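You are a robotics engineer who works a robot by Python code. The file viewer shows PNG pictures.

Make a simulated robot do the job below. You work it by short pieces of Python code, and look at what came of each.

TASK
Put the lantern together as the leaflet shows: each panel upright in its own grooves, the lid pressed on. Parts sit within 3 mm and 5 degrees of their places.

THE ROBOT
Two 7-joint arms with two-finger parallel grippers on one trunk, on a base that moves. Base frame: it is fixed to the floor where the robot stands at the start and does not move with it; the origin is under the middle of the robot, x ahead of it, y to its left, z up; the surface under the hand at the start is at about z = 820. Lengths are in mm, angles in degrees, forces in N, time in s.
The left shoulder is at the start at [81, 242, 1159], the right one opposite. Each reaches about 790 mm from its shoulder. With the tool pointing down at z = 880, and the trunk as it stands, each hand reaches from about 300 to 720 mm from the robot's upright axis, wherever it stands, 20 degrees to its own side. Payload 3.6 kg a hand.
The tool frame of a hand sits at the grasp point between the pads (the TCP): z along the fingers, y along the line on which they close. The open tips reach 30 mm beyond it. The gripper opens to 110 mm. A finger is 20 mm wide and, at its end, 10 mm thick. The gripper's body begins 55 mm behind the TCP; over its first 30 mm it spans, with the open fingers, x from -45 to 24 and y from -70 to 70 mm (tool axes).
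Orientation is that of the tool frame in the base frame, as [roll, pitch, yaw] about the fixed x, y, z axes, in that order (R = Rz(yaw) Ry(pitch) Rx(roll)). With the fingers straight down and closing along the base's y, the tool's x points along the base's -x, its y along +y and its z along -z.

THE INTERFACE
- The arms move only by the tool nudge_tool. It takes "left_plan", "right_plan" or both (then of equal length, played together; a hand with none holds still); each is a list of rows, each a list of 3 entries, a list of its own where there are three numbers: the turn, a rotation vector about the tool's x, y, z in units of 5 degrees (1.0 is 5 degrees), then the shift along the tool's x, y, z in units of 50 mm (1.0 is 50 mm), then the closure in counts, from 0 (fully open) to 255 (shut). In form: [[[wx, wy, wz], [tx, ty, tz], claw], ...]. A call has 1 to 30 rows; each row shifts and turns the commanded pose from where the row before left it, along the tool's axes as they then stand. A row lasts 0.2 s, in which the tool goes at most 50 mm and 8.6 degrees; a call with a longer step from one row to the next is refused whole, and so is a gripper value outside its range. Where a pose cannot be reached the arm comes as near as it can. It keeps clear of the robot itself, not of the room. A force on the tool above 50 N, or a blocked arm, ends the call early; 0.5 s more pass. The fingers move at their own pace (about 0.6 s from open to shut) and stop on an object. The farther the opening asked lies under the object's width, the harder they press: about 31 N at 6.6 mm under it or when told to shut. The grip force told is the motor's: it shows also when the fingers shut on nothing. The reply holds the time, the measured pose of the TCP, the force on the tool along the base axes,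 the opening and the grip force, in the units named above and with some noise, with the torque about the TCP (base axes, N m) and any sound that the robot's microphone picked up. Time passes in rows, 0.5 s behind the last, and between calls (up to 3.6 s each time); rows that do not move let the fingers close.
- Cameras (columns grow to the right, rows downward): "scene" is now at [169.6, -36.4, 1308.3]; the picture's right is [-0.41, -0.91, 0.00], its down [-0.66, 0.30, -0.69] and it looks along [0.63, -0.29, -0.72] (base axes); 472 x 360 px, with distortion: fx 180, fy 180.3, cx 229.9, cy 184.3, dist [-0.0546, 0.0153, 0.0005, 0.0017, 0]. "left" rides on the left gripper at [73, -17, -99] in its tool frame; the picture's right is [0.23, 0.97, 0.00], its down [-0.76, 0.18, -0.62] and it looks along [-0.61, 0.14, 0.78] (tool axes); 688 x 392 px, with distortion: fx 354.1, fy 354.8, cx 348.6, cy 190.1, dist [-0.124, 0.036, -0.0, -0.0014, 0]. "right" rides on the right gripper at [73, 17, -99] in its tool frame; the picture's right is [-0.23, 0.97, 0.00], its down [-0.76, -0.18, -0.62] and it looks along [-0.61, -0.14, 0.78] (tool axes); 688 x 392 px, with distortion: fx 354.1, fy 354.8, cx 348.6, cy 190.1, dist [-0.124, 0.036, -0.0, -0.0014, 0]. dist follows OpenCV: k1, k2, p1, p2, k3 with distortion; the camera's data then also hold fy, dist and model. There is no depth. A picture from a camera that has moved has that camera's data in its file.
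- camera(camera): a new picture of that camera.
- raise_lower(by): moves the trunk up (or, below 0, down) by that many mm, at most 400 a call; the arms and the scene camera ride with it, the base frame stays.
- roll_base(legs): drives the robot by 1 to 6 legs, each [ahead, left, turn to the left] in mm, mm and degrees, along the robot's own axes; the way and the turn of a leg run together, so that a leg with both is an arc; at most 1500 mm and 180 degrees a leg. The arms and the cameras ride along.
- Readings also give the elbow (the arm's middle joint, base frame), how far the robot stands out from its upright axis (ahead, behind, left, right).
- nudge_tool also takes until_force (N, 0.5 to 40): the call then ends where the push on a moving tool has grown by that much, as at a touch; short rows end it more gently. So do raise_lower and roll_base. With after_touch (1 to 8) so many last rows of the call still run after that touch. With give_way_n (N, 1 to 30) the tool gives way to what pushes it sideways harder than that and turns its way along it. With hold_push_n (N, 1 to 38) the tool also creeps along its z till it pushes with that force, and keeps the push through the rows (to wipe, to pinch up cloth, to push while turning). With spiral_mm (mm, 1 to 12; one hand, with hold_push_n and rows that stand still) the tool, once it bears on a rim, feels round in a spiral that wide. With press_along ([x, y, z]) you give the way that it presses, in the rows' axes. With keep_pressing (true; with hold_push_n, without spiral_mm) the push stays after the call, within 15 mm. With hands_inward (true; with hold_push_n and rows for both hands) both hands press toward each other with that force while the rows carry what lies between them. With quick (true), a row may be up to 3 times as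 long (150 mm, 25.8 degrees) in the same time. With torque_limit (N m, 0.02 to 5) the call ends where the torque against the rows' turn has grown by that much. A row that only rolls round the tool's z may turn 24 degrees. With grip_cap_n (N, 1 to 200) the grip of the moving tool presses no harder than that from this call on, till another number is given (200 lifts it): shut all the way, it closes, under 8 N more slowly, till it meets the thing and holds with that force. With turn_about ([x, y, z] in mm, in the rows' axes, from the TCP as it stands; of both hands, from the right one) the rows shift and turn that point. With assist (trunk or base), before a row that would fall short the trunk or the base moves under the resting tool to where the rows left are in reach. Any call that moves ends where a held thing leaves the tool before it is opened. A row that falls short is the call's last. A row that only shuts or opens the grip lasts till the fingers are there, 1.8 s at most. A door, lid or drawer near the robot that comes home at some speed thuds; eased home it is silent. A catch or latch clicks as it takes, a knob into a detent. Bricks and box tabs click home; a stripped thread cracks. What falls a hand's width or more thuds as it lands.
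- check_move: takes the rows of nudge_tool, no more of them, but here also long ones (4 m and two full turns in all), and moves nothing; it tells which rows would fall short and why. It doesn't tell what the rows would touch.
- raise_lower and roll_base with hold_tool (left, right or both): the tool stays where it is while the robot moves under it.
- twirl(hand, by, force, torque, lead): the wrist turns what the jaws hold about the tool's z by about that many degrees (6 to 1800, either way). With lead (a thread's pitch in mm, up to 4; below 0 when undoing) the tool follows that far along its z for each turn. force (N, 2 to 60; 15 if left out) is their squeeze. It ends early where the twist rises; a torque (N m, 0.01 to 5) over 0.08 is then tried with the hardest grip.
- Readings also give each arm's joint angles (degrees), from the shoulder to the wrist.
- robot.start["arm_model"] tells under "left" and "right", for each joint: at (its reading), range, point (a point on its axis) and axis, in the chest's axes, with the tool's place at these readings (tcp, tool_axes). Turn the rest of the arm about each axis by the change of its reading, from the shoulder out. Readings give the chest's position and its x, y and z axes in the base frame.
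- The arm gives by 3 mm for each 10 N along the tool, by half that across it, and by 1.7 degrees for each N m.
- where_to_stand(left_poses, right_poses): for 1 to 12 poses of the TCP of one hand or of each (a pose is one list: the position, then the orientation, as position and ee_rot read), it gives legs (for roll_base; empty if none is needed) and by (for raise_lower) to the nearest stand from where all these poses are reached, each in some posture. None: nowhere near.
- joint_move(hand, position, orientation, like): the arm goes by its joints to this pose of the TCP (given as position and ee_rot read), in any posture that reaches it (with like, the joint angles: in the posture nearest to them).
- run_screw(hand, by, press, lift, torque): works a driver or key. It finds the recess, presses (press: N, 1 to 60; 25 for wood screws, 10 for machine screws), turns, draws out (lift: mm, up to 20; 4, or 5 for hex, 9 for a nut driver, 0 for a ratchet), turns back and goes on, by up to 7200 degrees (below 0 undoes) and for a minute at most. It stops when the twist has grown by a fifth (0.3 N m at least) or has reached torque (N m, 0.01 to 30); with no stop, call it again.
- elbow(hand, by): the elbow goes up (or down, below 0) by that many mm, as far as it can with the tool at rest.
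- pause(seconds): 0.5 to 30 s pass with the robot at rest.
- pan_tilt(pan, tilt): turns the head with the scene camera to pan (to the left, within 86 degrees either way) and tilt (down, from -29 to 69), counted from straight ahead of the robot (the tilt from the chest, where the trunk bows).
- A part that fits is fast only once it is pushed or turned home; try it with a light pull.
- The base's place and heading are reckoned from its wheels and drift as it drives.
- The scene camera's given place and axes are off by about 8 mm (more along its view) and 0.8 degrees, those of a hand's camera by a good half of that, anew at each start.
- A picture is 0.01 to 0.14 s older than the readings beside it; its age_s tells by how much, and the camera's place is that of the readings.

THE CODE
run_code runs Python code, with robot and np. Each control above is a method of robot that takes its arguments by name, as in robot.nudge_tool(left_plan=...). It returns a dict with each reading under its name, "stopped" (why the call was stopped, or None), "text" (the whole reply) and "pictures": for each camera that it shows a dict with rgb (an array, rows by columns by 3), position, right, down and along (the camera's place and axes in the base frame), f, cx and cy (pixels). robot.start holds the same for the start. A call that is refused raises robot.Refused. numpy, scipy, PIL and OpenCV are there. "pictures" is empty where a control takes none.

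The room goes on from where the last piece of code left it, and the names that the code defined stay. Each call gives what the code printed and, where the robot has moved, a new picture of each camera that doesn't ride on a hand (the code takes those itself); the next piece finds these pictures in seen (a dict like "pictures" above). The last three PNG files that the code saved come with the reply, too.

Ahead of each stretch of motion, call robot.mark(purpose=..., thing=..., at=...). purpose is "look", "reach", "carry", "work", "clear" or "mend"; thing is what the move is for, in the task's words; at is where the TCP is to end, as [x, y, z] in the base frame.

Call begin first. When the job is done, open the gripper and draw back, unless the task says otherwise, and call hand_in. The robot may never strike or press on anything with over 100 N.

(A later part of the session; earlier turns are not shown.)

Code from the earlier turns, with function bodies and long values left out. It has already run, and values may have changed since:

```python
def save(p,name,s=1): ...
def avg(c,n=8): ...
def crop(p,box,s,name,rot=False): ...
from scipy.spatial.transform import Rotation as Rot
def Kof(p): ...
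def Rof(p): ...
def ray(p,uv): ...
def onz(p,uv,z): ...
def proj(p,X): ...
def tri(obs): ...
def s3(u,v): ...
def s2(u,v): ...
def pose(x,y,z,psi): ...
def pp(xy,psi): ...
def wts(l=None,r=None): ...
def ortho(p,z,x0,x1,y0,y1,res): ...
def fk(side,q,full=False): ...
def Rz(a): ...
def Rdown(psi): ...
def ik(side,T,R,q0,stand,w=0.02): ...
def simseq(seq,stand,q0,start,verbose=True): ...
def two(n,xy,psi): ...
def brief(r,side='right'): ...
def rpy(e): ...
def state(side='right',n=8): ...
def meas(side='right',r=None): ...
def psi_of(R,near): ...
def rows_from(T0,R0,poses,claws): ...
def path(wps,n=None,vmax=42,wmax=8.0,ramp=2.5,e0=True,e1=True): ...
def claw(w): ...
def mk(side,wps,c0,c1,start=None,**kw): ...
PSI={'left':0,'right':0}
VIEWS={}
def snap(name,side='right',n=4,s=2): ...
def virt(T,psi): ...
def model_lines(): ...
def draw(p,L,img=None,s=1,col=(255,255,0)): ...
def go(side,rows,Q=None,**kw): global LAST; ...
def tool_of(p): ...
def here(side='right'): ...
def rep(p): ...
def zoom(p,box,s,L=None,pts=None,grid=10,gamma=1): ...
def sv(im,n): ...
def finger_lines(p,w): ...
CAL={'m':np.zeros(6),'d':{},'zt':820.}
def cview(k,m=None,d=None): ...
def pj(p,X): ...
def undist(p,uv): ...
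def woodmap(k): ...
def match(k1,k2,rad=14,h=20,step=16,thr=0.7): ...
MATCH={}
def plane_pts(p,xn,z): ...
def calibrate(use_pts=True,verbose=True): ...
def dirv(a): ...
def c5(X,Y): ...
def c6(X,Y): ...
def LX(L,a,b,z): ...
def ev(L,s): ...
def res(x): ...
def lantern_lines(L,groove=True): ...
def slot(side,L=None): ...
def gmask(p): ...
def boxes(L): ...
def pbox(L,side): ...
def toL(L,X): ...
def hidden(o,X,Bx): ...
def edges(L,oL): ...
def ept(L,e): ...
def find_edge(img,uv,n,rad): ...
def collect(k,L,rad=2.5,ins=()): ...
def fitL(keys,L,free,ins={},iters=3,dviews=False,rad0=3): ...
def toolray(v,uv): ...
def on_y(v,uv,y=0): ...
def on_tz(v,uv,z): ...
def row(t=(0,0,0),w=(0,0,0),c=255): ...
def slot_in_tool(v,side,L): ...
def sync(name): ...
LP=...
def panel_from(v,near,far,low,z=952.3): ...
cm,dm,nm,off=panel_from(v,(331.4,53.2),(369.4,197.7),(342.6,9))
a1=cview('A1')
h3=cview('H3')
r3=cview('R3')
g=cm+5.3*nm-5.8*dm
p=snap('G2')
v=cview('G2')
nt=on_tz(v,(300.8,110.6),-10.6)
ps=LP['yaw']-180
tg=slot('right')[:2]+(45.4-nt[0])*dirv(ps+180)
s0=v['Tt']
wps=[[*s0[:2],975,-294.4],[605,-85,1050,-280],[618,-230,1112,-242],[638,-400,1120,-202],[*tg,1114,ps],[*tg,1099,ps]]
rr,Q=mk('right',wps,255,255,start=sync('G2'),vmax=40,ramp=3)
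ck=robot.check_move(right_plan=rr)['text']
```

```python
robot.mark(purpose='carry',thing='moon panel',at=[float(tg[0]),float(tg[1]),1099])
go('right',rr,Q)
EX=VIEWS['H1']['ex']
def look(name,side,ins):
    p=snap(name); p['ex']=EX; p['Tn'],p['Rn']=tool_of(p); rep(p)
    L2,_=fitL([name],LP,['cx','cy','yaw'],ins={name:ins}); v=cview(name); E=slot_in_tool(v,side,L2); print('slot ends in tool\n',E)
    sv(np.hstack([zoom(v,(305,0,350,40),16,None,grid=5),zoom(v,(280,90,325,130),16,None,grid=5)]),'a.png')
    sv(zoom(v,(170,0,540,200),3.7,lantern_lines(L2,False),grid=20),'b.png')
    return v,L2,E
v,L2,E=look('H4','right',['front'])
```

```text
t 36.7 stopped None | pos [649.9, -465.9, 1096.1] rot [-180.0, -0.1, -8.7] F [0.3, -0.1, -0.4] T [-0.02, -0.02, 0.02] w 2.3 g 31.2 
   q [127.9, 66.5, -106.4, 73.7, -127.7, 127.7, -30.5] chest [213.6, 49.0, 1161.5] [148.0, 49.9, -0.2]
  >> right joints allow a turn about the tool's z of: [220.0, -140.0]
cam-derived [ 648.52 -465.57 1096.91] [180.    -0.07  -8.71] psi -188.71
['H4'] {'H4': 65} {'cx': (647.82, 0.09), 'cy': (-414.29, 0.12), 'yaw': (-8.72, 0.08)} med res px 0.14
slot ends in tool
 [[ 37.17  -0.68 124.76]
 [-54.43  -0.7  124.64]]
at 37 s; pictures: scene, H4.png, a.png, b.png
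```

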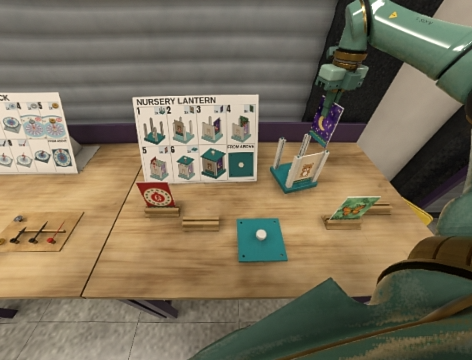

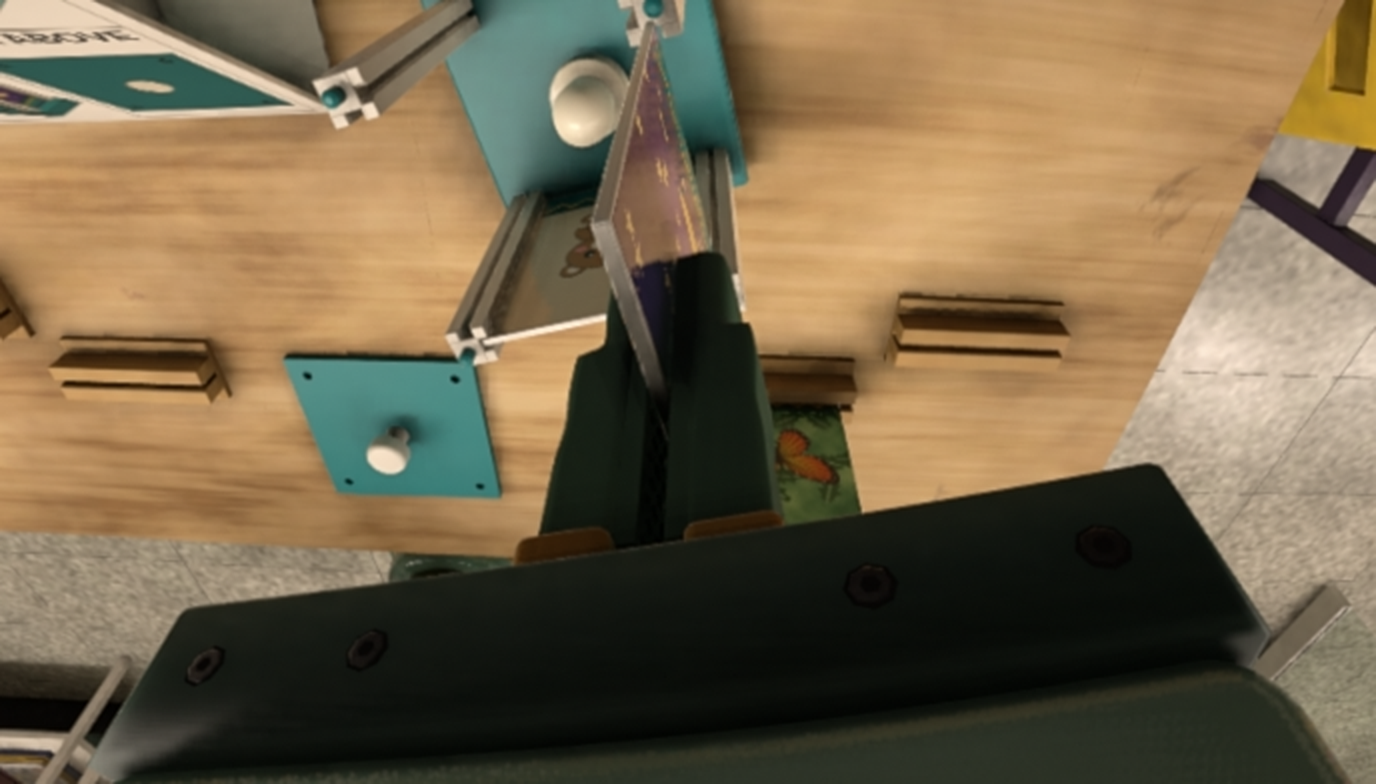

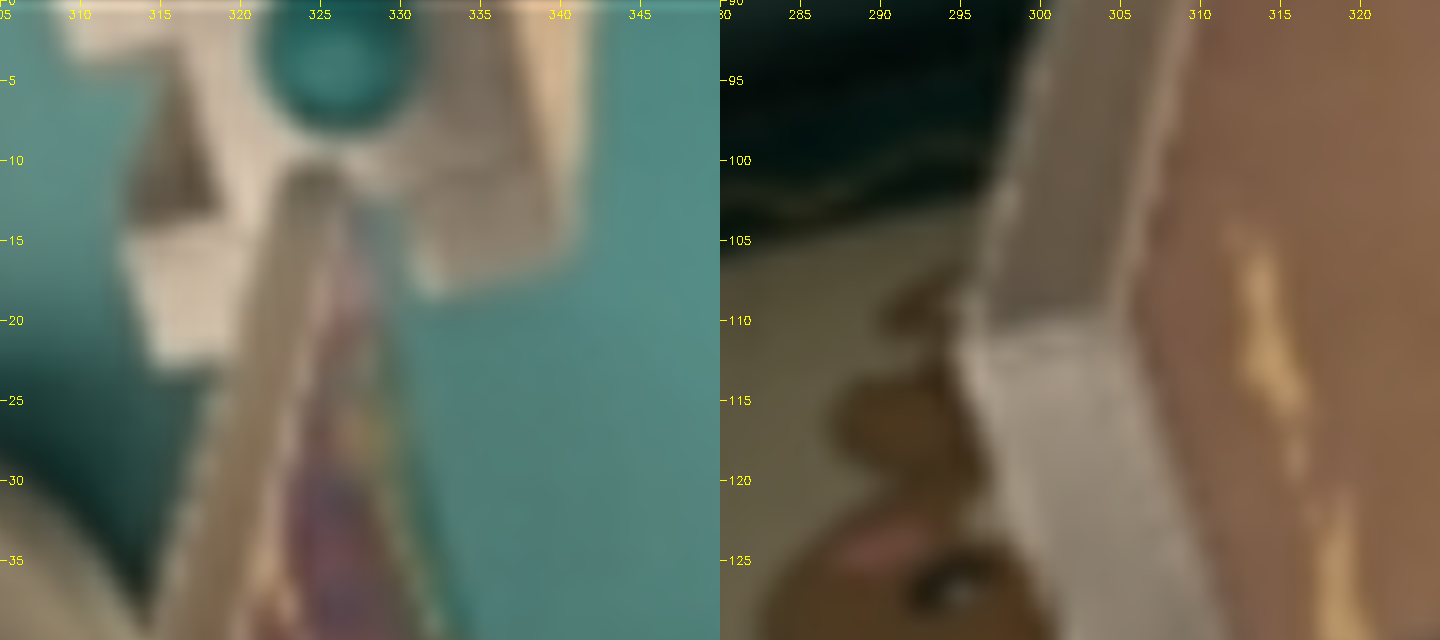

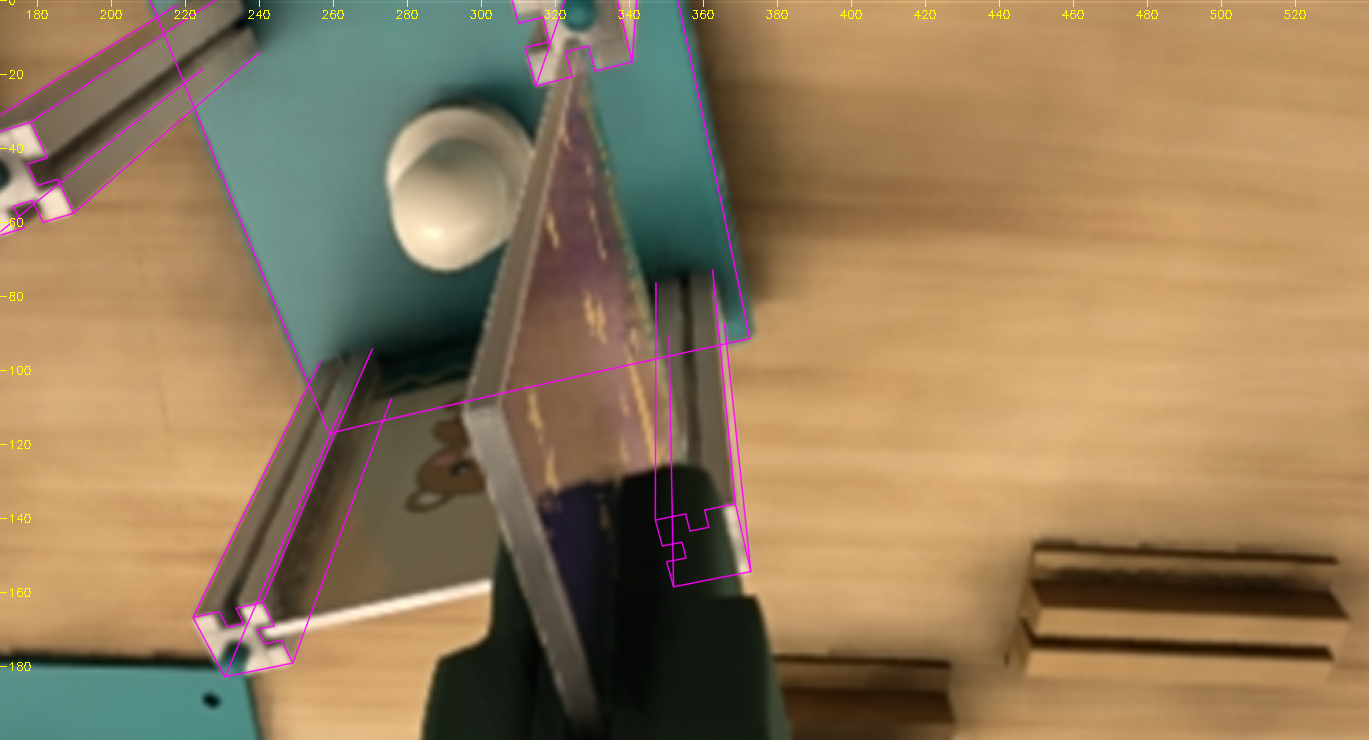

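```python
for pr in [('R1b','H4'),('R2','H4'),('H1','H4'),('R0','H4'),('M1','H4'),('M1','G2')]:
    MATCH[pr]=match(*pr,rad=7); M=MATCH[pr]; print(pr,len(M),np.median([m[3] for m in M],0) if M else None)
calibrate()
for k in ['R2','H1','H2','H3','A1','H4']: fitL([k],LP,['cx','cy','yaw'],ins={'A1':['front'],'H3':['front'],'H4':['front']})
L2,ob=fitL(['H4'],LP,['cx','cy','yaw','zt'],ins={'H4':['front']}); v=cview('H4'); print(slot_in_tool(v,'right',L2))
L2,ob=fitL(['H4'],LP,['cx','cy','yaw'],ins={'H4':['front']}); E=slot_in_tool(v,'right',L2); print(E)
print('corner',on_tz(v,(324.2,10.2),119.2),'top',on_tz(v,(300.5,110.3),-10.5),'groove end',on_tz(v,(328.5,12.6),E[0][2]),'post face',on_tz(v,(317,22.6),E[0][2]),on_tz(v,(336,17.6),E[0][2]))
h2=cview('H2'); print('H2 ref: corner',on_tz(h2,(324.3,10.4),119.3),'groove end',on_tz(h2,(328,9.5),122.9),'post face',on_tz(h2,(316,19.7),122.9),on_tz(h2,(335,15.5),122.9))
L2['gd']=4
sv(np.hstack([zoom(v,(305,0,350,40),16,lantern_lines(L2,False),grid=5),zoom(h2,(305,0,350,40),16,lantern_lines(fitL(['H2'],LP,['cx','cy','yaw'])[0],False),grid=5)]),'a.png')
```

```text
('R1b', 'H4') 148 [ 2.16 -1.81]
('R2', 'H4') 77 [ 2.24 -1.29]
('H1', 'H4') 4 [ 2.04 -1.43]
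('R0', 'H4') 115 [ 2.25 -2.19]
('M1', 'H4') 23 [ 2.39 -1.78]
('M1', 'G2') 66 [-0.2  -1.93]
mount [  4.65   4.94  -0.77  -0.14   0.11  -0.   818.61   9.59  30.03] 
  sd  [0.2  0.15 0.99 0.02 0.03 0.06 1.05 0.13 0.95]
   A1 [-0.63  0.32  0.96  0.04  0.   -0.04]
   G1 [ 0.77  0.55 -0.51  0.04 -0.01  0.06]
   G2 [-0.29 -0.69 -0.69 -0.02  0.03  0.01]
   H1 [ 0.08 -0.5   0.41 -0.08 -0.04 -0.  ]
   H2 [ 0.45 -0.44 -0.12 -0.08  0.    0.1 ]
   H3 [-0.29  0.44  0.13  0.04  0.04 -0.02]
   H4 [ 1.15 -0.78 -0.42  0.   -0.02 -0.03]
   M1 [-0.18 -0.08 -0.45  0.02  0.01 -0.06]
   R0 [-0.15  0.54 -0.7  -0.02  0.06 -0.06]
   R1b [ 0.11 -0.14  0.32  0.01  0.01  0.  ]
   R2 [-0.16  0.89  0.65  0.01 -0.    0.05]
   R3 [-0.49  0.41  0.15  0.01  0.05 -0.06]
{('R1b', 'R2'): 0.38, ('R2', 'R3'): 0.16, ('R1b', 'R3'): 0.16, ('R0', 'R1b'): 0.18, ('R0', 'R2'): 0.18, ('R0', 'R3'): 0.21, ('R1b', 'H1'): 0.2, ('R2', 'H1'): 0.21, ('R3', 'H1'): 0.25, ('R3', 'G1'): 0.18, ('R2', 'G1'): 0.17, ('R0', 'H1'): 0.35, ('R1b', 'M1'): 0.24, ('R0', 'M1'): 0.32, ('H1', 'A1'): 0.25, ('R2', 'A1'): 0.22, ('H3', 'A1'): 0.22, ('H1', 'H2'): 0.18, ('R1b', 'A1'): 0.22, ('R1b', 'H4'): 0.21, ('R2', 'H4'): 0.19, ('H1', 'H4'): 0.42, ('R0', 'H4'): 0.26, ('M1', 'H4'): 0.28, ('M1', 'G2'): 0.16, 'fing': 1.6, 'prior': 0.59, 'views': 1.04}
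['R2'] {'R2': 147} {'cx': (650.22, 0.08), 'cy': (-415.2, 0.06), 'yaw': (-8.7, 0.04)} med res px 0.09
['H1'] {'H1': 53} {'cx': (649.61, 0.15), 'cy': (-415.48, 0.13), 'yaw': (-8.67, 0.11)} med res px 0.11
['H2'] {'H2': 53} {'cx': (649.66, 0.07), 'cy': (-415.56, 0.11), 'yaw': (-8.71, 0.06)} med res px 0.09
['H3'] {'H3': 58} {'cx': (649.8, 0.06), 'cy': (-415.46, 0.05), 'yaw': (-8.69, 0.06)} med res px 0.16
['A1'] {'A1': 65} {'cx': (649.83, 0.05), 'cy': (-415.64, 0.06), 'yaw': (-8.69, 0.04)} med res px 0.09
['H4'] {'H4': 65} {'cx': (649.35, 0.09), 'cy': (-415.16, 0.12), 'yaw': (-8.73, 0.08)} med res px 0.14
['H4'] {'H4': 65} {'cx': (649.47, 0.09), 'cy': (-415.37, 0.12), 'yaw': (-8.73, 0.06), 'zt': (973.12, 0.26)} med res px 0.08
[[ 37.67  -0.46 123.43]
 [-53.93  -0.45 123.29]]
['H4'] {'H4': 65} {'cx': (649.35, 0.09), 'cy': (-415.16, 0.12), 'yaw': (-8.73, 0.08)} med res px 0.14
[[ 37.52  -0.65 124.35]
 [-54.08  -0.64 124.21]]
corner [ 40.27  -0.64 119.2 ] top [ 38.99  -0.42 -10.5 ] groove end [ 37.49   0.94 124.35] post face [ 33.56  -7.24 124.35] [ 33.7    4.55 124.35]
H2 ref: corner [ 40.14  -0.62 119.3 ] groove end [ 39.5    1.24 122.9 ] post face [ 35.59  -7.17 122.9 ] [ 35.28   4.39 122.9 ]
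['H2'] {'H2': 53} {'cx': (649.66, 0.07), 'cy': (-415.56, 0.11), 'yaw': (-8.71, 0.06)} med res px 0.09
at 37 s; pictures: a.png
```

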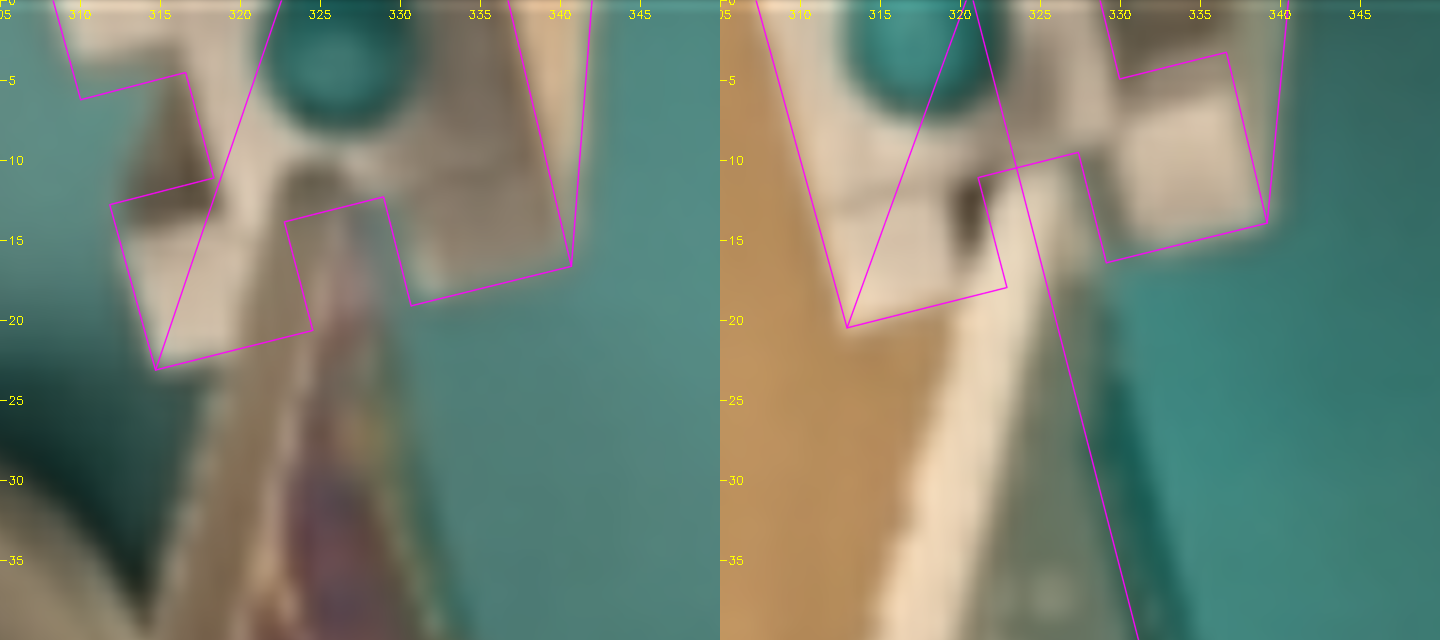

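```python
robot.mark(purpose='carry',thing='moon panel',at=[647,-466,1094])
go('right',[row((-1.5,0,1),(0,-0.22,0)),row((-1.0,0,1.5),(0,-0.16,0))],until_force=3)
v,L2,E=look('H5','right',['front'])
print('corner',on_tz(v,(324.2,10.2),119.2), 'down in tool',v['Rt'].T@[0,0,-130])
```

```text
t 37.4 stopped None | pos [647.5, -465.2, 1092.9] rot [-179.9, 0.3, -8.8] F [1.4, -0.2, 0.6] T [0.01, -0.01, -0.03] w 2.3 g 31.1 
   q [127.5, 66.9, -106.5, 74.4, -127.5, 127.8, -30.2] chest [213.7, 49.0, 1161.5] [148.0, 49.9, -0.2]
  >> right joints allow a turn about the tool's z of: [220.0, -140.0]
cam-derived [ 647.1  -464.85 1093.61] [-179.9     0.38   -8.73] psi -188.73
['H5'] {'H5': 59} {'cx': (649.34, 0.13), 'cy': (-414.76, 0.13), 'yaw': (-8.29, 0.11)} med res px 0.14
slot ends in tool
 [[ 41.6   -0.09 121.14]
 [-50.     0.63 121.74]]
corner [ 40.27  -0.64 119.2 ] down in tool [  0.85   0.24 130.  ]
at 37 s; pictures: scene, H5.png, a.png, b.png
```

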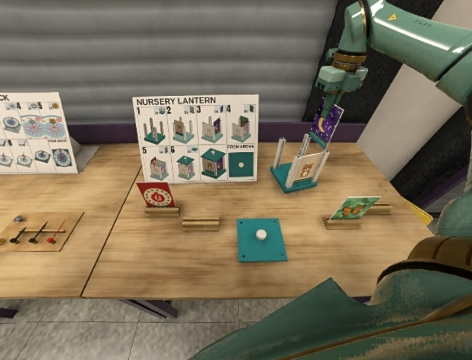

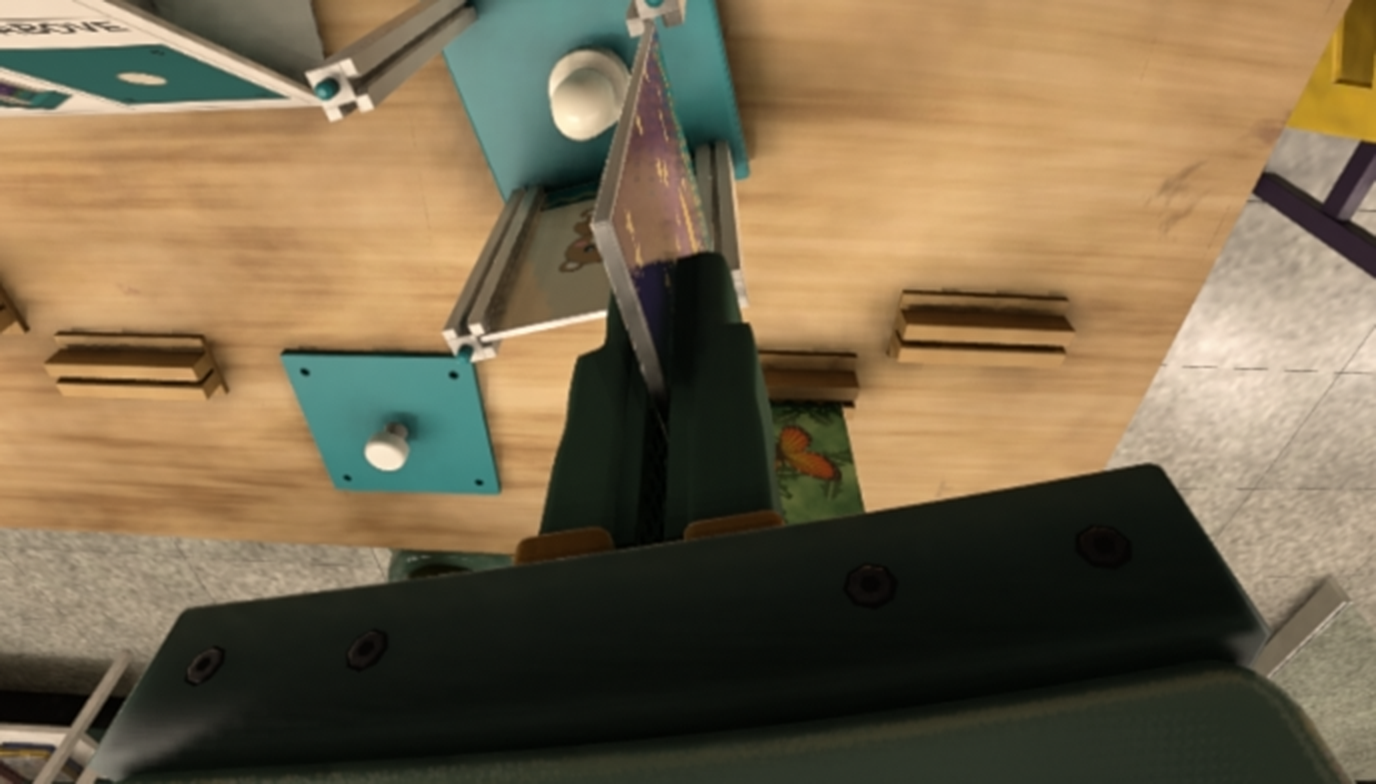

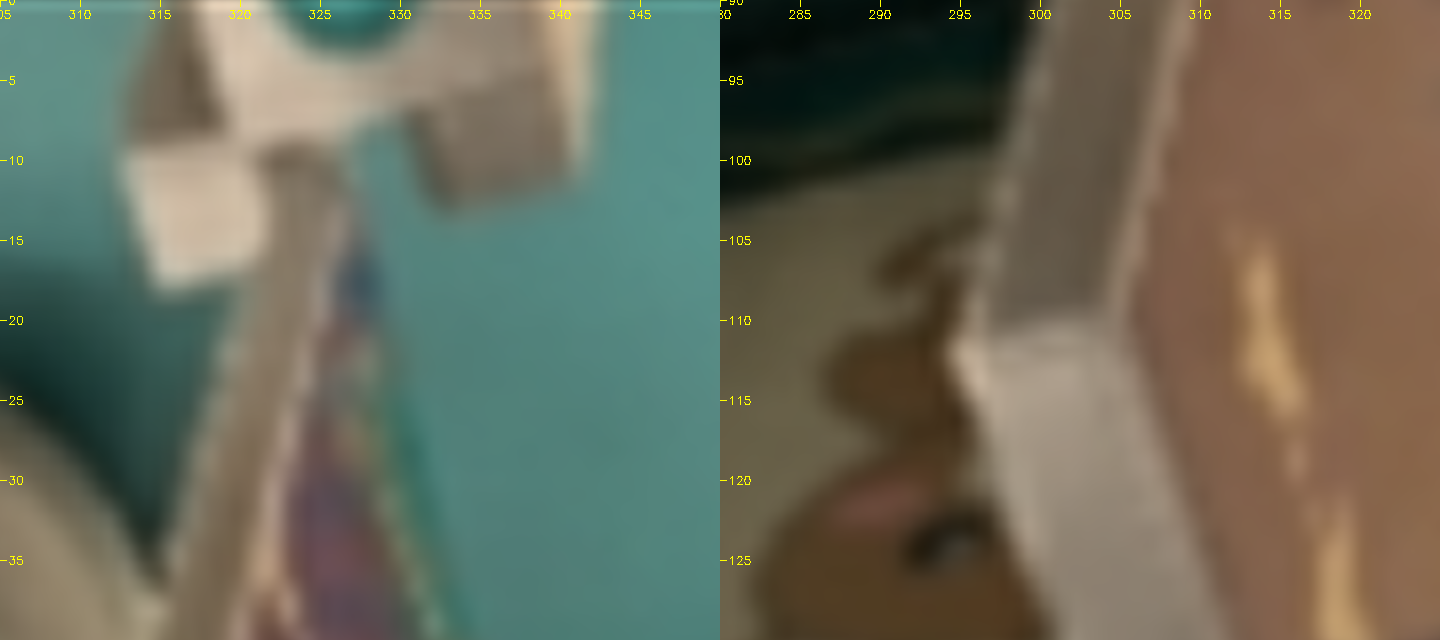

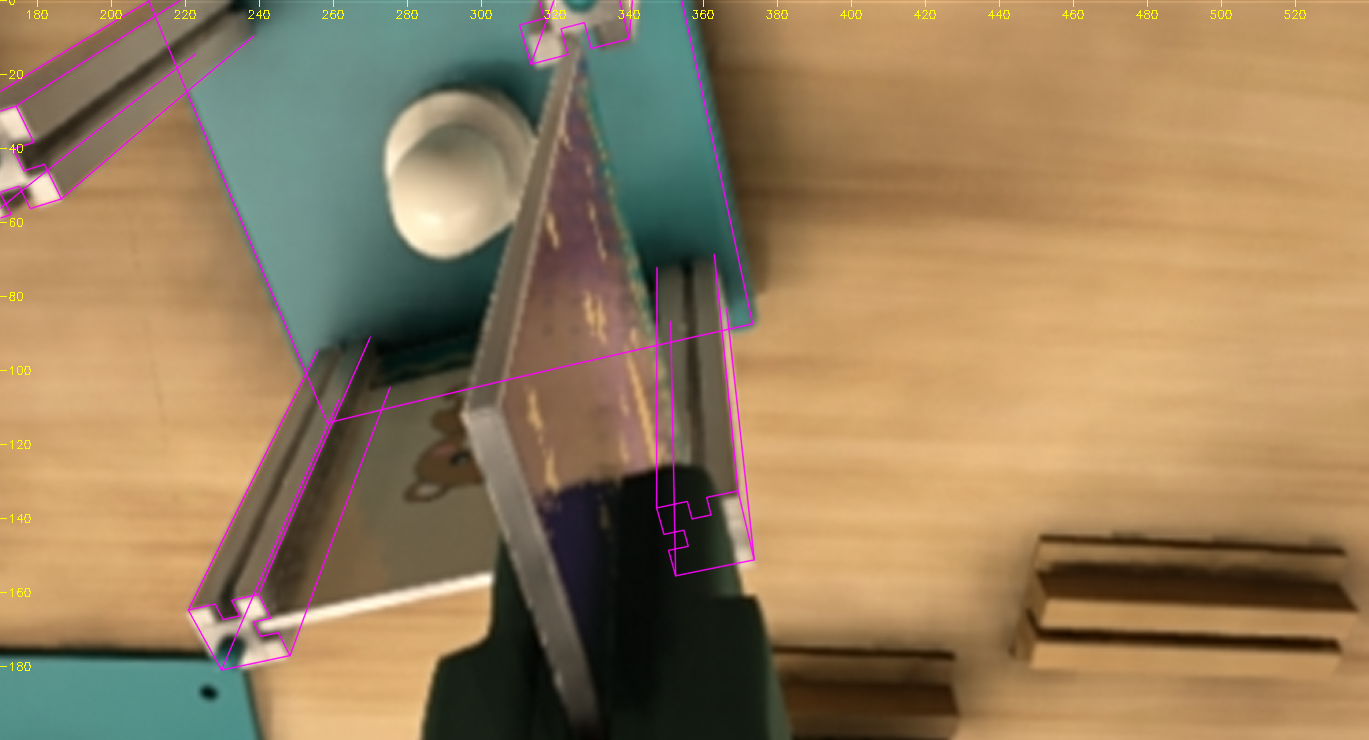

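```python
print(on_tz(v,(328.5,7.6),121.1))
dn=v['Rt'].T@np.array([0,0,-1.])
robot.mark(purpose='carry',thing='moon panel',at=[647,-465.5,961])
rr=[row(dn*1+[0,0.7,0]),row(dn*3),row(dn*4)]+[row(dn*10)]*13
go('right',rr,until_force=4)
p=snap('H6'); rep(p)
```

```text
[ 40.76   1.96 121.1 ]
t 44.0 stopped stopped in row 16 (right hand): the force on the tool changed by as much as was asked; the commanded pose now lies on the row's line, as far along as the tool got | pos [647.6, -465.5, 959.7] rot [-179.9, 0.2, -8.7] F [-2.8, 0.1, 1.7] T [-0.06, -0.09, 0.0] w 2.3 g 30.9 
   q [106.9, 70.9, -101.6, 79.6, -119.2, 103.7, -15.6] chest [213.2, 49.3, 1161.5] [148.0, 49.9, -0.2]
  >> right joints allow a turn about the tool's z of: [190.0, -160.0]
  >> stopped in row 16 (right hand): the force on the tool changed by as much as was asked; the commanded pose now lies on the row's line, as far along as the tool got
cam-derived [ 647.7  -465.71  958.82] [-179.89    0.3    -8.69] psi -188.69
at 44 s; pictures: scene, H6.png
```

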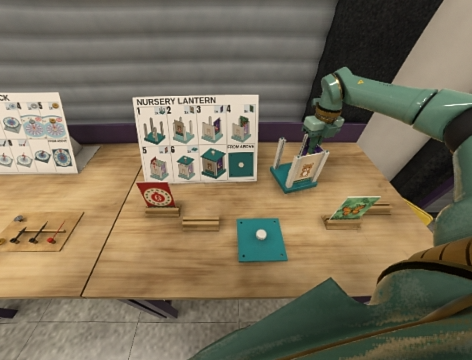

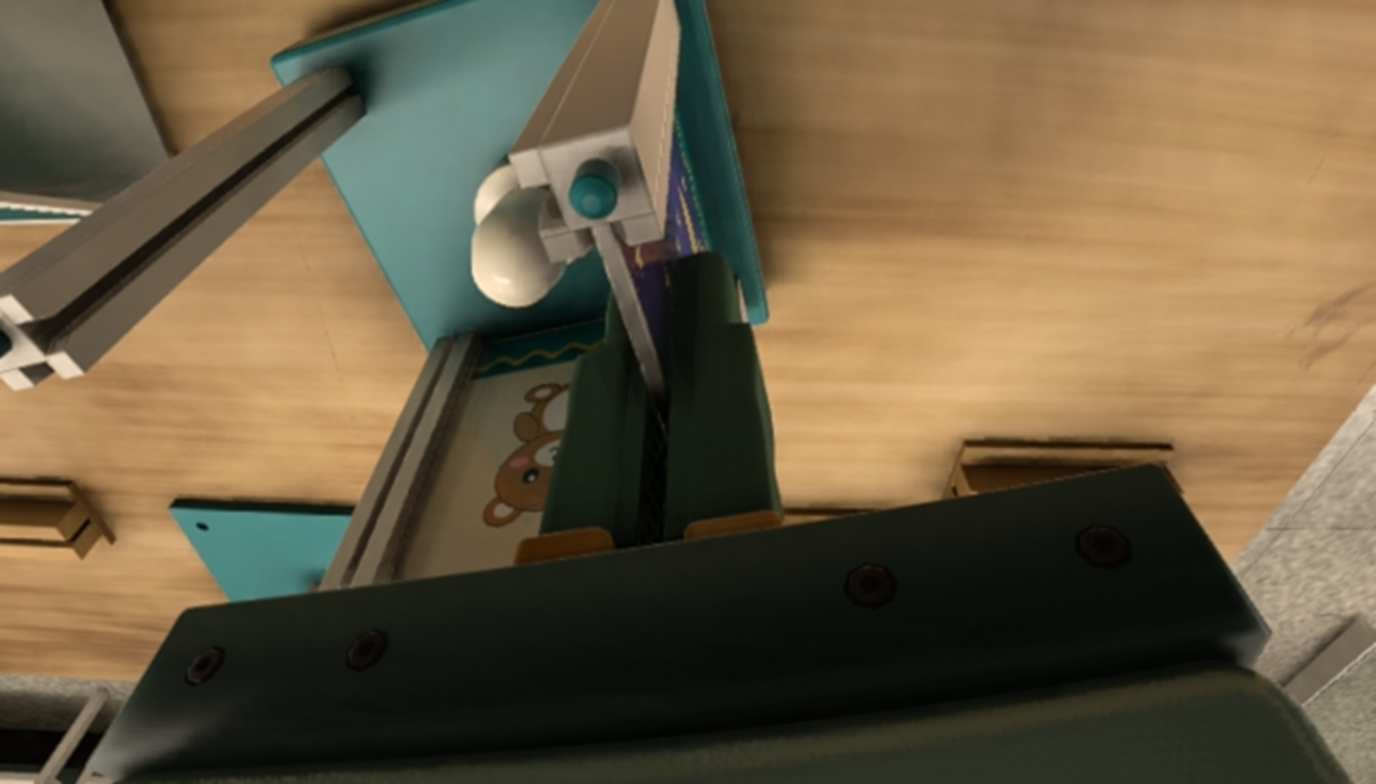

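```python
v=cview('H6'); up=v['Rt'].T@np.array([0,0,1.])
robot.mark(purpose='clear',thing='moon panel',at=[647.7,-465.7,1016])
go('right',[row(c=claw(24)),row(up*12,c=claw(24)),row(up*25,c=claw(28)),row(up*20,c=claw(32))])
p=snap('A2'); rep(p)
hv=np.array([420.9,-432.5])+16*dirv(-114.3)
rr,Q=mk('right',[[590,-462,1032,-215],[490,-453,1032,-262],[*hv,1017,-294.3]],claw(32),claw(50),start=sync('A2'),wmax=8.4,ramp=2)
ck=robot.check_move(right_plan=rr)['text']; print(len(rr),ck)
if ck.startswith('every row'):
    robot.mark(purpose='reach',thing='butterfly panel',at=[float(hv[0]),float(hv[1]),1020])
    go('right',rr,Q); p=snap('B1'); rep(p)
    sv(zoom(cview('B1'),(270,0,410,215),6,gamma=.8),'a.png')
```

```text
t 45.6 stopped None | pos [647.9, -469.3, 1014.9] rot [-179.8, 0.3, -8.7] F [0.0, -0.3, 0.3] T [-0.01, -0.02, -0.01] w 32.0 g 0.1 
   q [114.5, 70.4, -101.7, 78.4, -123.3, 114.3, -21.6] chest [213.7, 49.0, 1161.5] [148.0, 49.9, -0.2]
  >> right joints allow a turn about the tool's z of: [200.0, -150.0]
cam-derived [ 647.8  -467.63 1015.18] [-179.86    0.18   -8.66] psi -188.66
15 every row is in reach
t 49.0 stopped None | pos [413.7, -445.5, 1018.3] rot [179.8, 0.0, -114.6] F [0.2, 0.0, -0.3] T [-0.02, -0.01, 0.01] w 50.1 g 0.0 
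   q [121.2, 113.5, -94.7, 128.3, -138.9, 136.6, 78.4] chest [212.2, 49.3, 1163.4] [148.0, 49.9, -0.2]
  >> right joints allow a turn about the tool's z of: [110.0, -270.0]
cam-derived [ 412.72 -445.76 1019.47] [ 179.99   -0.02 -114.63] psi -294.63
at 49 s; pictures: scene, A2.png, B1.png, a.png
```

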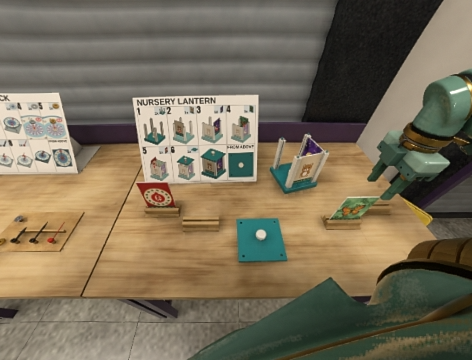

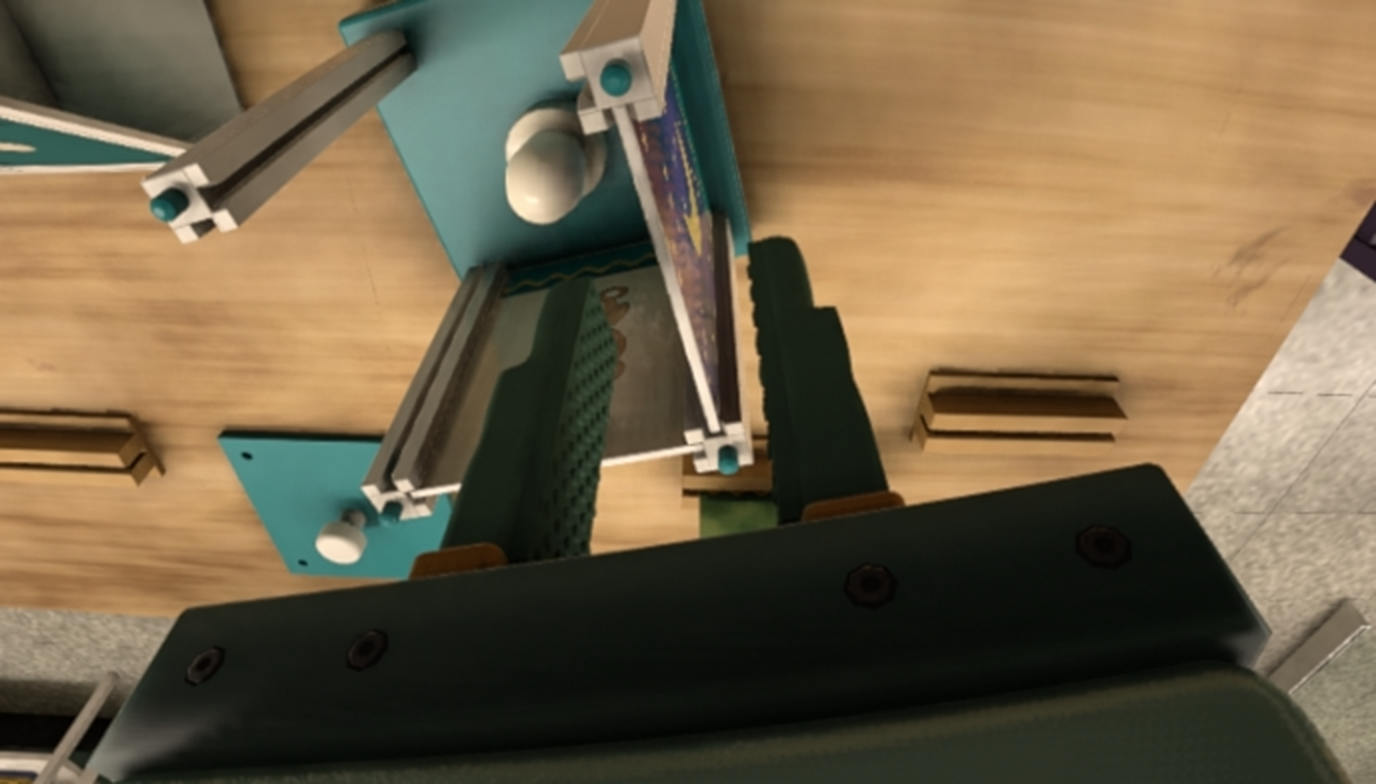

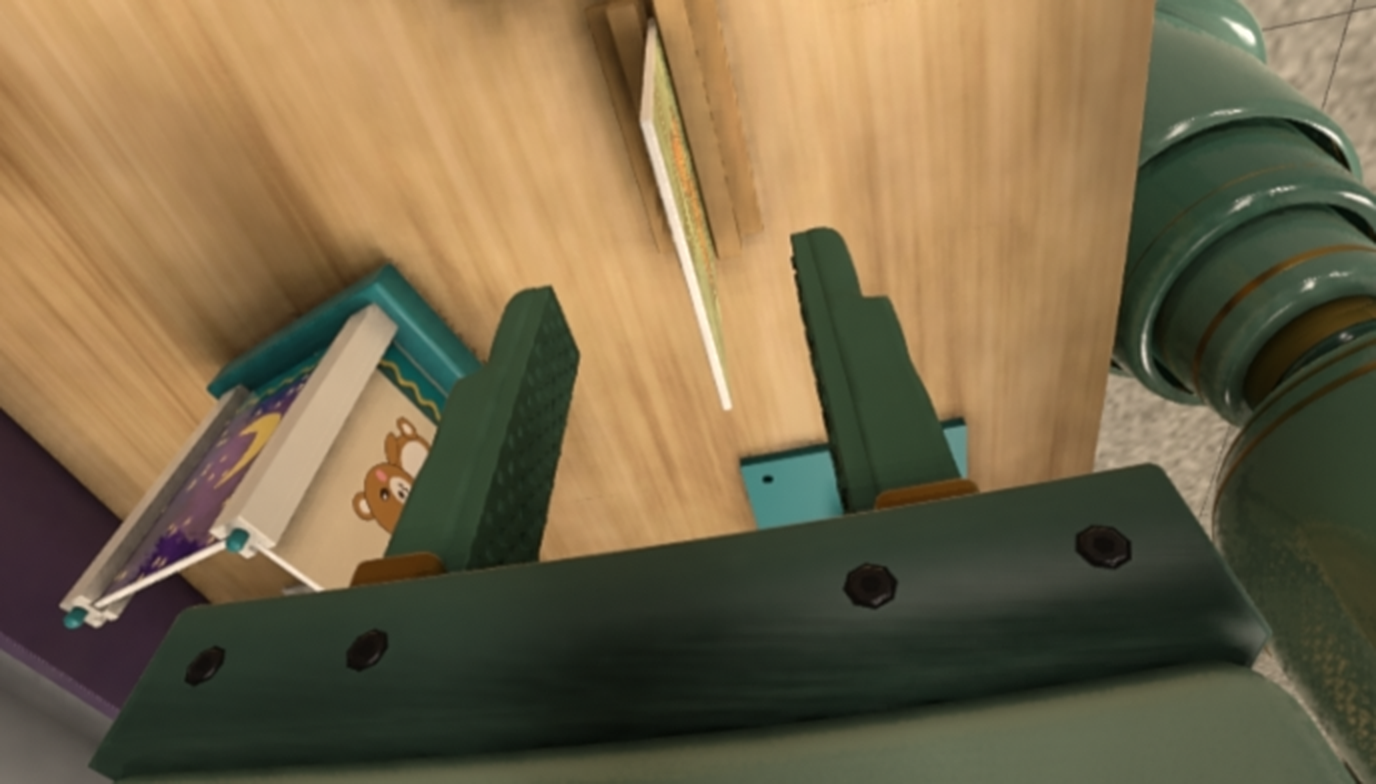

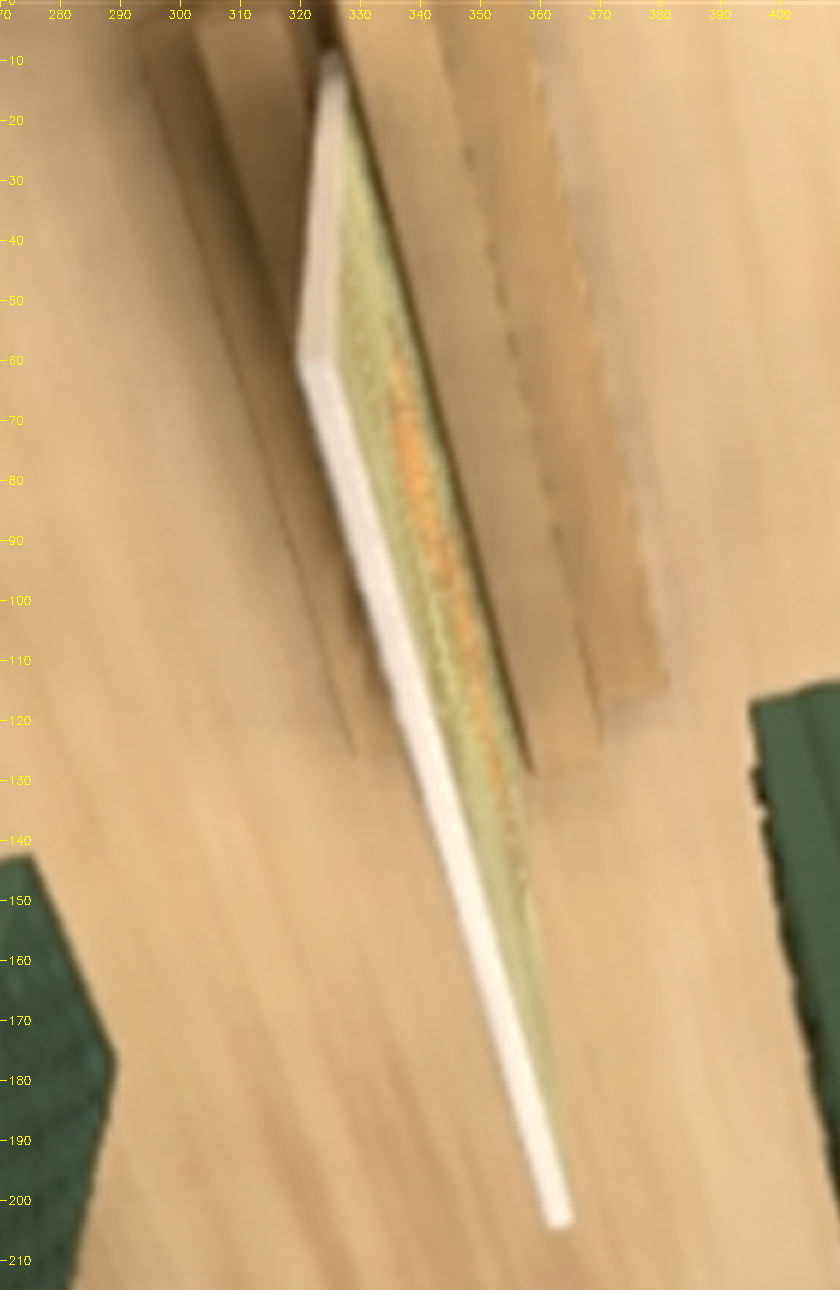

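```python
for k in VIEWS:
    if 'Tn' not in VIEWS[k]: VIEWS[k]['Tn'],VIEWS[k]['Rn']=tool_of(VIEWS[k])
for pr in [('R1b','B1'),('R0','B1'),('H4','B1'),('R2','B1'),('H4','A2'),('R1b','A2'),('H4','H5')]: MATCH[pr]=match(*pr,rad=7)
SIGP=0.6
calibrate(verbose=False); print(CAL['m'],CAL['zt'],CAL['d']['B1'])
v=cview('B1')
c_,d_,n_,off=panel_from(v,(322.4,60),(363.5,204.3),(325.4,14),z=952.3); print(c_,off)
print([(onz(v,uv,841)[:2]-c_)@n_ for uv in[(359,129),(326.3,1)]])
fitL(['A2'],LP,['cx','cy','yaw'],ins={'A2':['front','right']});
print(v['Tt'])
```

```text
[ 4.56  4.87 -0.62 -0.15  0.09  0.  ] 818.7767756493286 [ 0.39  0.07 -1.21 -0.01  0.04  0.1 ]
near [ 403.05 -472.02  952.3 ] far [ 440.36 -388.69  952.3 ] W 91.29 psi 65.88 low point [ 406.96 -473.77  843.83] offset along tool y -4.28
[ 421.7  -430.35] -5.143651433457692
[np.float64(-1.6792541563181982), np.float64(-1.5300749716071664)]
['A2'] {'A2': 90} {'cx': (649.22, 0.07), 'cy': (-414.96, 0.09), 'yaw': (-8.83, 0.04)} med res px 0.28
[ 413.12 -445.69 1018.26]
at 49 s; pictures: none, as the robot has not moved
```

```python
g=c_-5.05*n_-5.8*d_; ps=65.8-360
rr,Q=mk('right',[[*(g-1.5*d_),988,ps],[*g,968,ps],[*g,941.5,ps]],claw(50),claw(26),start=sync('B1'),vmax=22,ramp=1.5)
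rr+=[row()]
ck=robot.check_move(right_plan=rr)['text']; print(len(rr),ck,g)
robot.mark(purpose='reach',thing='butterfly panel',at=[float(g[0]),float(g[1]),941.5])
go('right',rr,Q); p=snap('G3'); rep(p)
sv(zoom(cview('G3'),(280,0,370,130),8,gamma=.8),'a.png')
```

```text
6 every row is in reach [ 423.94 -437.71]
t 50.9 stopped None | pos [426.0, -437.6, 943.4] rot [179.4, 0.1, -114.0] F [-3.1, 1.0, 1.7] T [0.14, 0.25, -0.11] w 2.0 g 31.1 
   q [123.5, 113.6, -112.5, 128.0, -136.7, 117.7, 90.1] chest [212.0, 49.4, 1163.4] [147.9, 49.9, -0.2]
  >> right joints allow a turn about the tool's z of: [100.0, -270.0]
cam-derived [ 425.73 -438.02  943.15] [ 179.34    0.19 -113.93] psi -293.93
at 51 s; pictures: scene, G3.png, a.png
```

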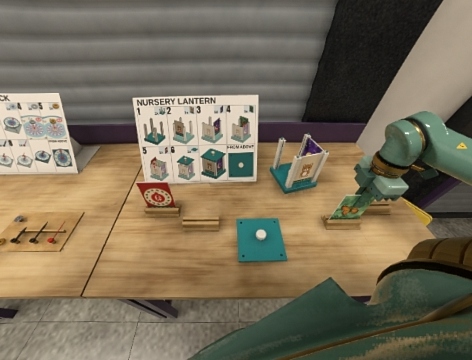

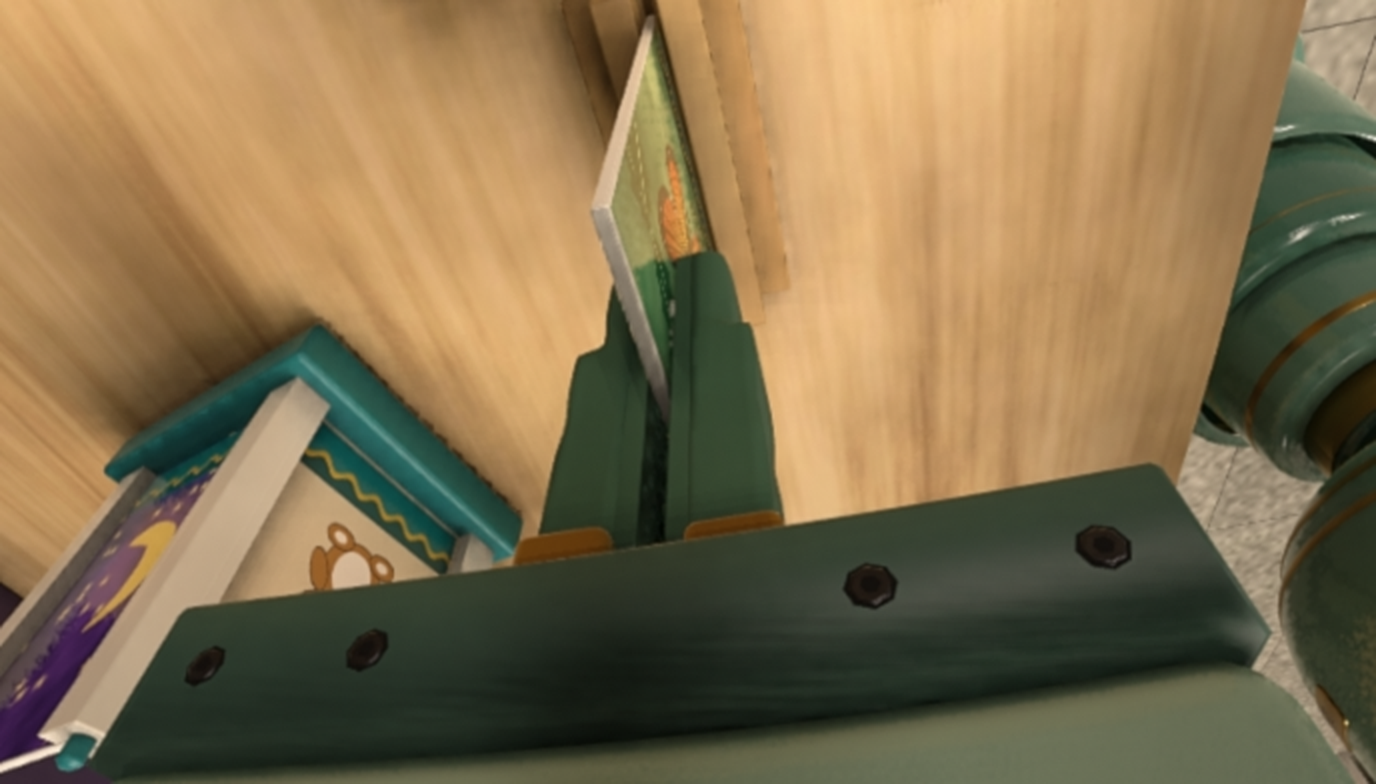

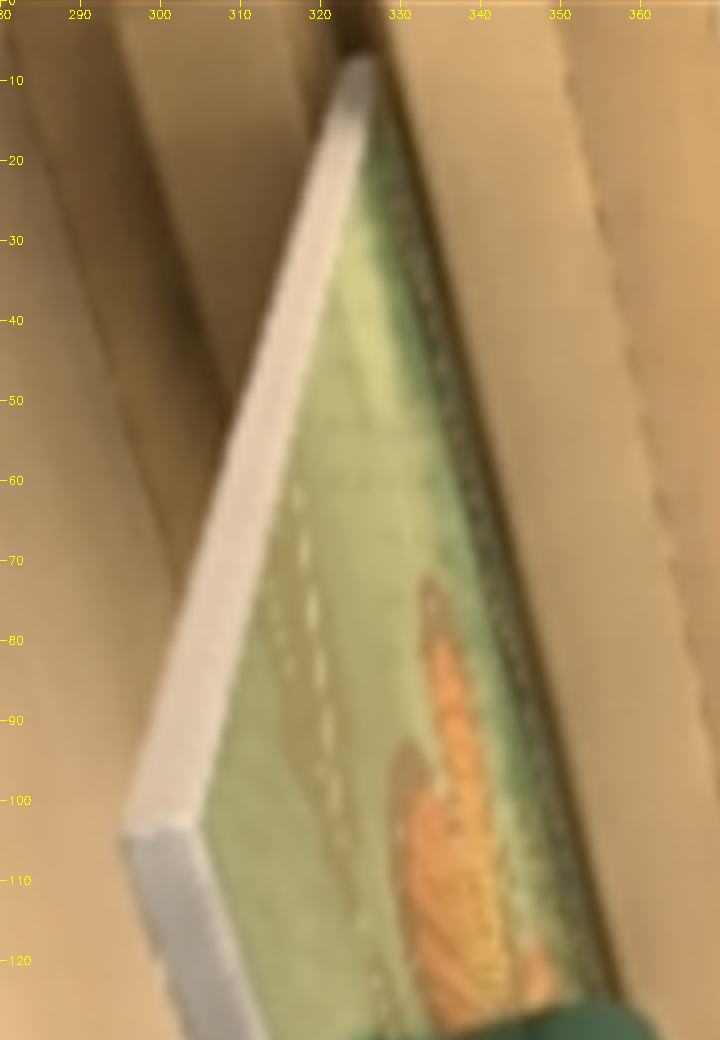

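```python
v=cview('G3'); nt=on_tz(v,(300.2,103.3),-9.5); nb=on_tz(v,(324.6,6.6),120.2); print(nt,nb,np.degrees((nb[0]-nt[0])/130))
LP.update(cx=649.7,cy=-415.4,yaw=-8.72)
ps=LP['yaw']-90; tilt=-0.25
tg=slot('back')[:2]+(45.35-nb[0]-np.radians(tilt)*120)*dirv(ps+180)
s0=v['Tt']; y=dirv(155.8)
R0_=Rdown(-294.1)@Rot.from_euler('y',-0.1,degrees=True).as_matrix()
def mk2(wps,start,tilt,c0=255,c1=255,**kw):
    T,R=start; Q=path([[*T,psi_of(R,PSI['right'])]]+list(wps),**kw); n=len(Q)
    return rows_from(T,R,[(q[:3],Rdown(q[3])@Rot.from_euler('y',tilt,degrees=True).as_matrix()) for q in Q],np.linspace(c0,c1,n+1)[1:]),Q
s0c=s0-np.r_[0.4*y,0]
wps=[[*(s0c[:2]+1.8*y),950,-294.1],[*(s0c[:2]+1.8*y),976,-294.1],[462,-434,1062,-272],[530,-428,1116,-225],[640,-420,1121,-140],[*tg,1116,ps],[*tg,1099,ps]]
rr,Q=mk2(wps,(s0c,R0_),tilt,vmax=42,wmax=8.5,ramp=2)
ck=robot.check_move(right_plan=rr)['text'] if len(rr)<=30 else 'long'; print(Q,len(rr),ck)
```

```text
[40.52 -0.13 -9.5 ] [ 41.83  -0.01 120.2 ] 0.5776280299780117
[[ 424.45 -437.45  953.19 -294.1 ]
 [ 424.94 -437.4   984.07 -293.82]
 [ 436.71 -436.31 1021.69 -287.06]
 [ 450.96 -435.   1046.88 -278.72]
 [ 464.54 -433.77 1065.04 -270.38]
 [ 477.34 -432.61 1079.78 -262.04]
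 [ 489.68 -431.49 1092.6  -253.7 ]
 [ 501.67 -430.41 1103.06 -245.37]
 [ 513.39 -429.38 1110.73 -237.03]
 [ 524.93 -428.41 1115.18 -228.69]
 [ 536.33 -427.48 1116.55 -220.35]
 [ 547.42 -426.53 1117.46 -212.01]
 [ 558.24 -425.57 1118.25 -203.67]
 [ 568.86 -424.62 1118.94 -195.33]
 [ 579.36 -423.7  1119.53 -186.99]
 [ 589.83 -422.83 1120.01 -178.65]
 [ 600.32 -422.02 1120.4  -170.31]
 [ 610.94 -421.31 1120.69 -161.97]
 [ 621.74 -420.7  1120.88 -153.63]
 [ 632.8  -420.23 1120.98 -145.29]
 [ 644.23 -419.89 1120.99 -136.95]
 [ 656.05 -419.65 1120.87 -128.61]
 [ 668.07 -419.44 1120.56 -120.28]
 [ 680.21 -419.25 1119.97 -111.94]
 [ 692.45 -419.07 1118.74 -103.6 ]
 [ 699.64 -418.97 1109.31  -98.72]
 [ 699.64 -418.97 1099.    -98.72]] 27 every row is in reach
at 51 s; pictures: scene
```

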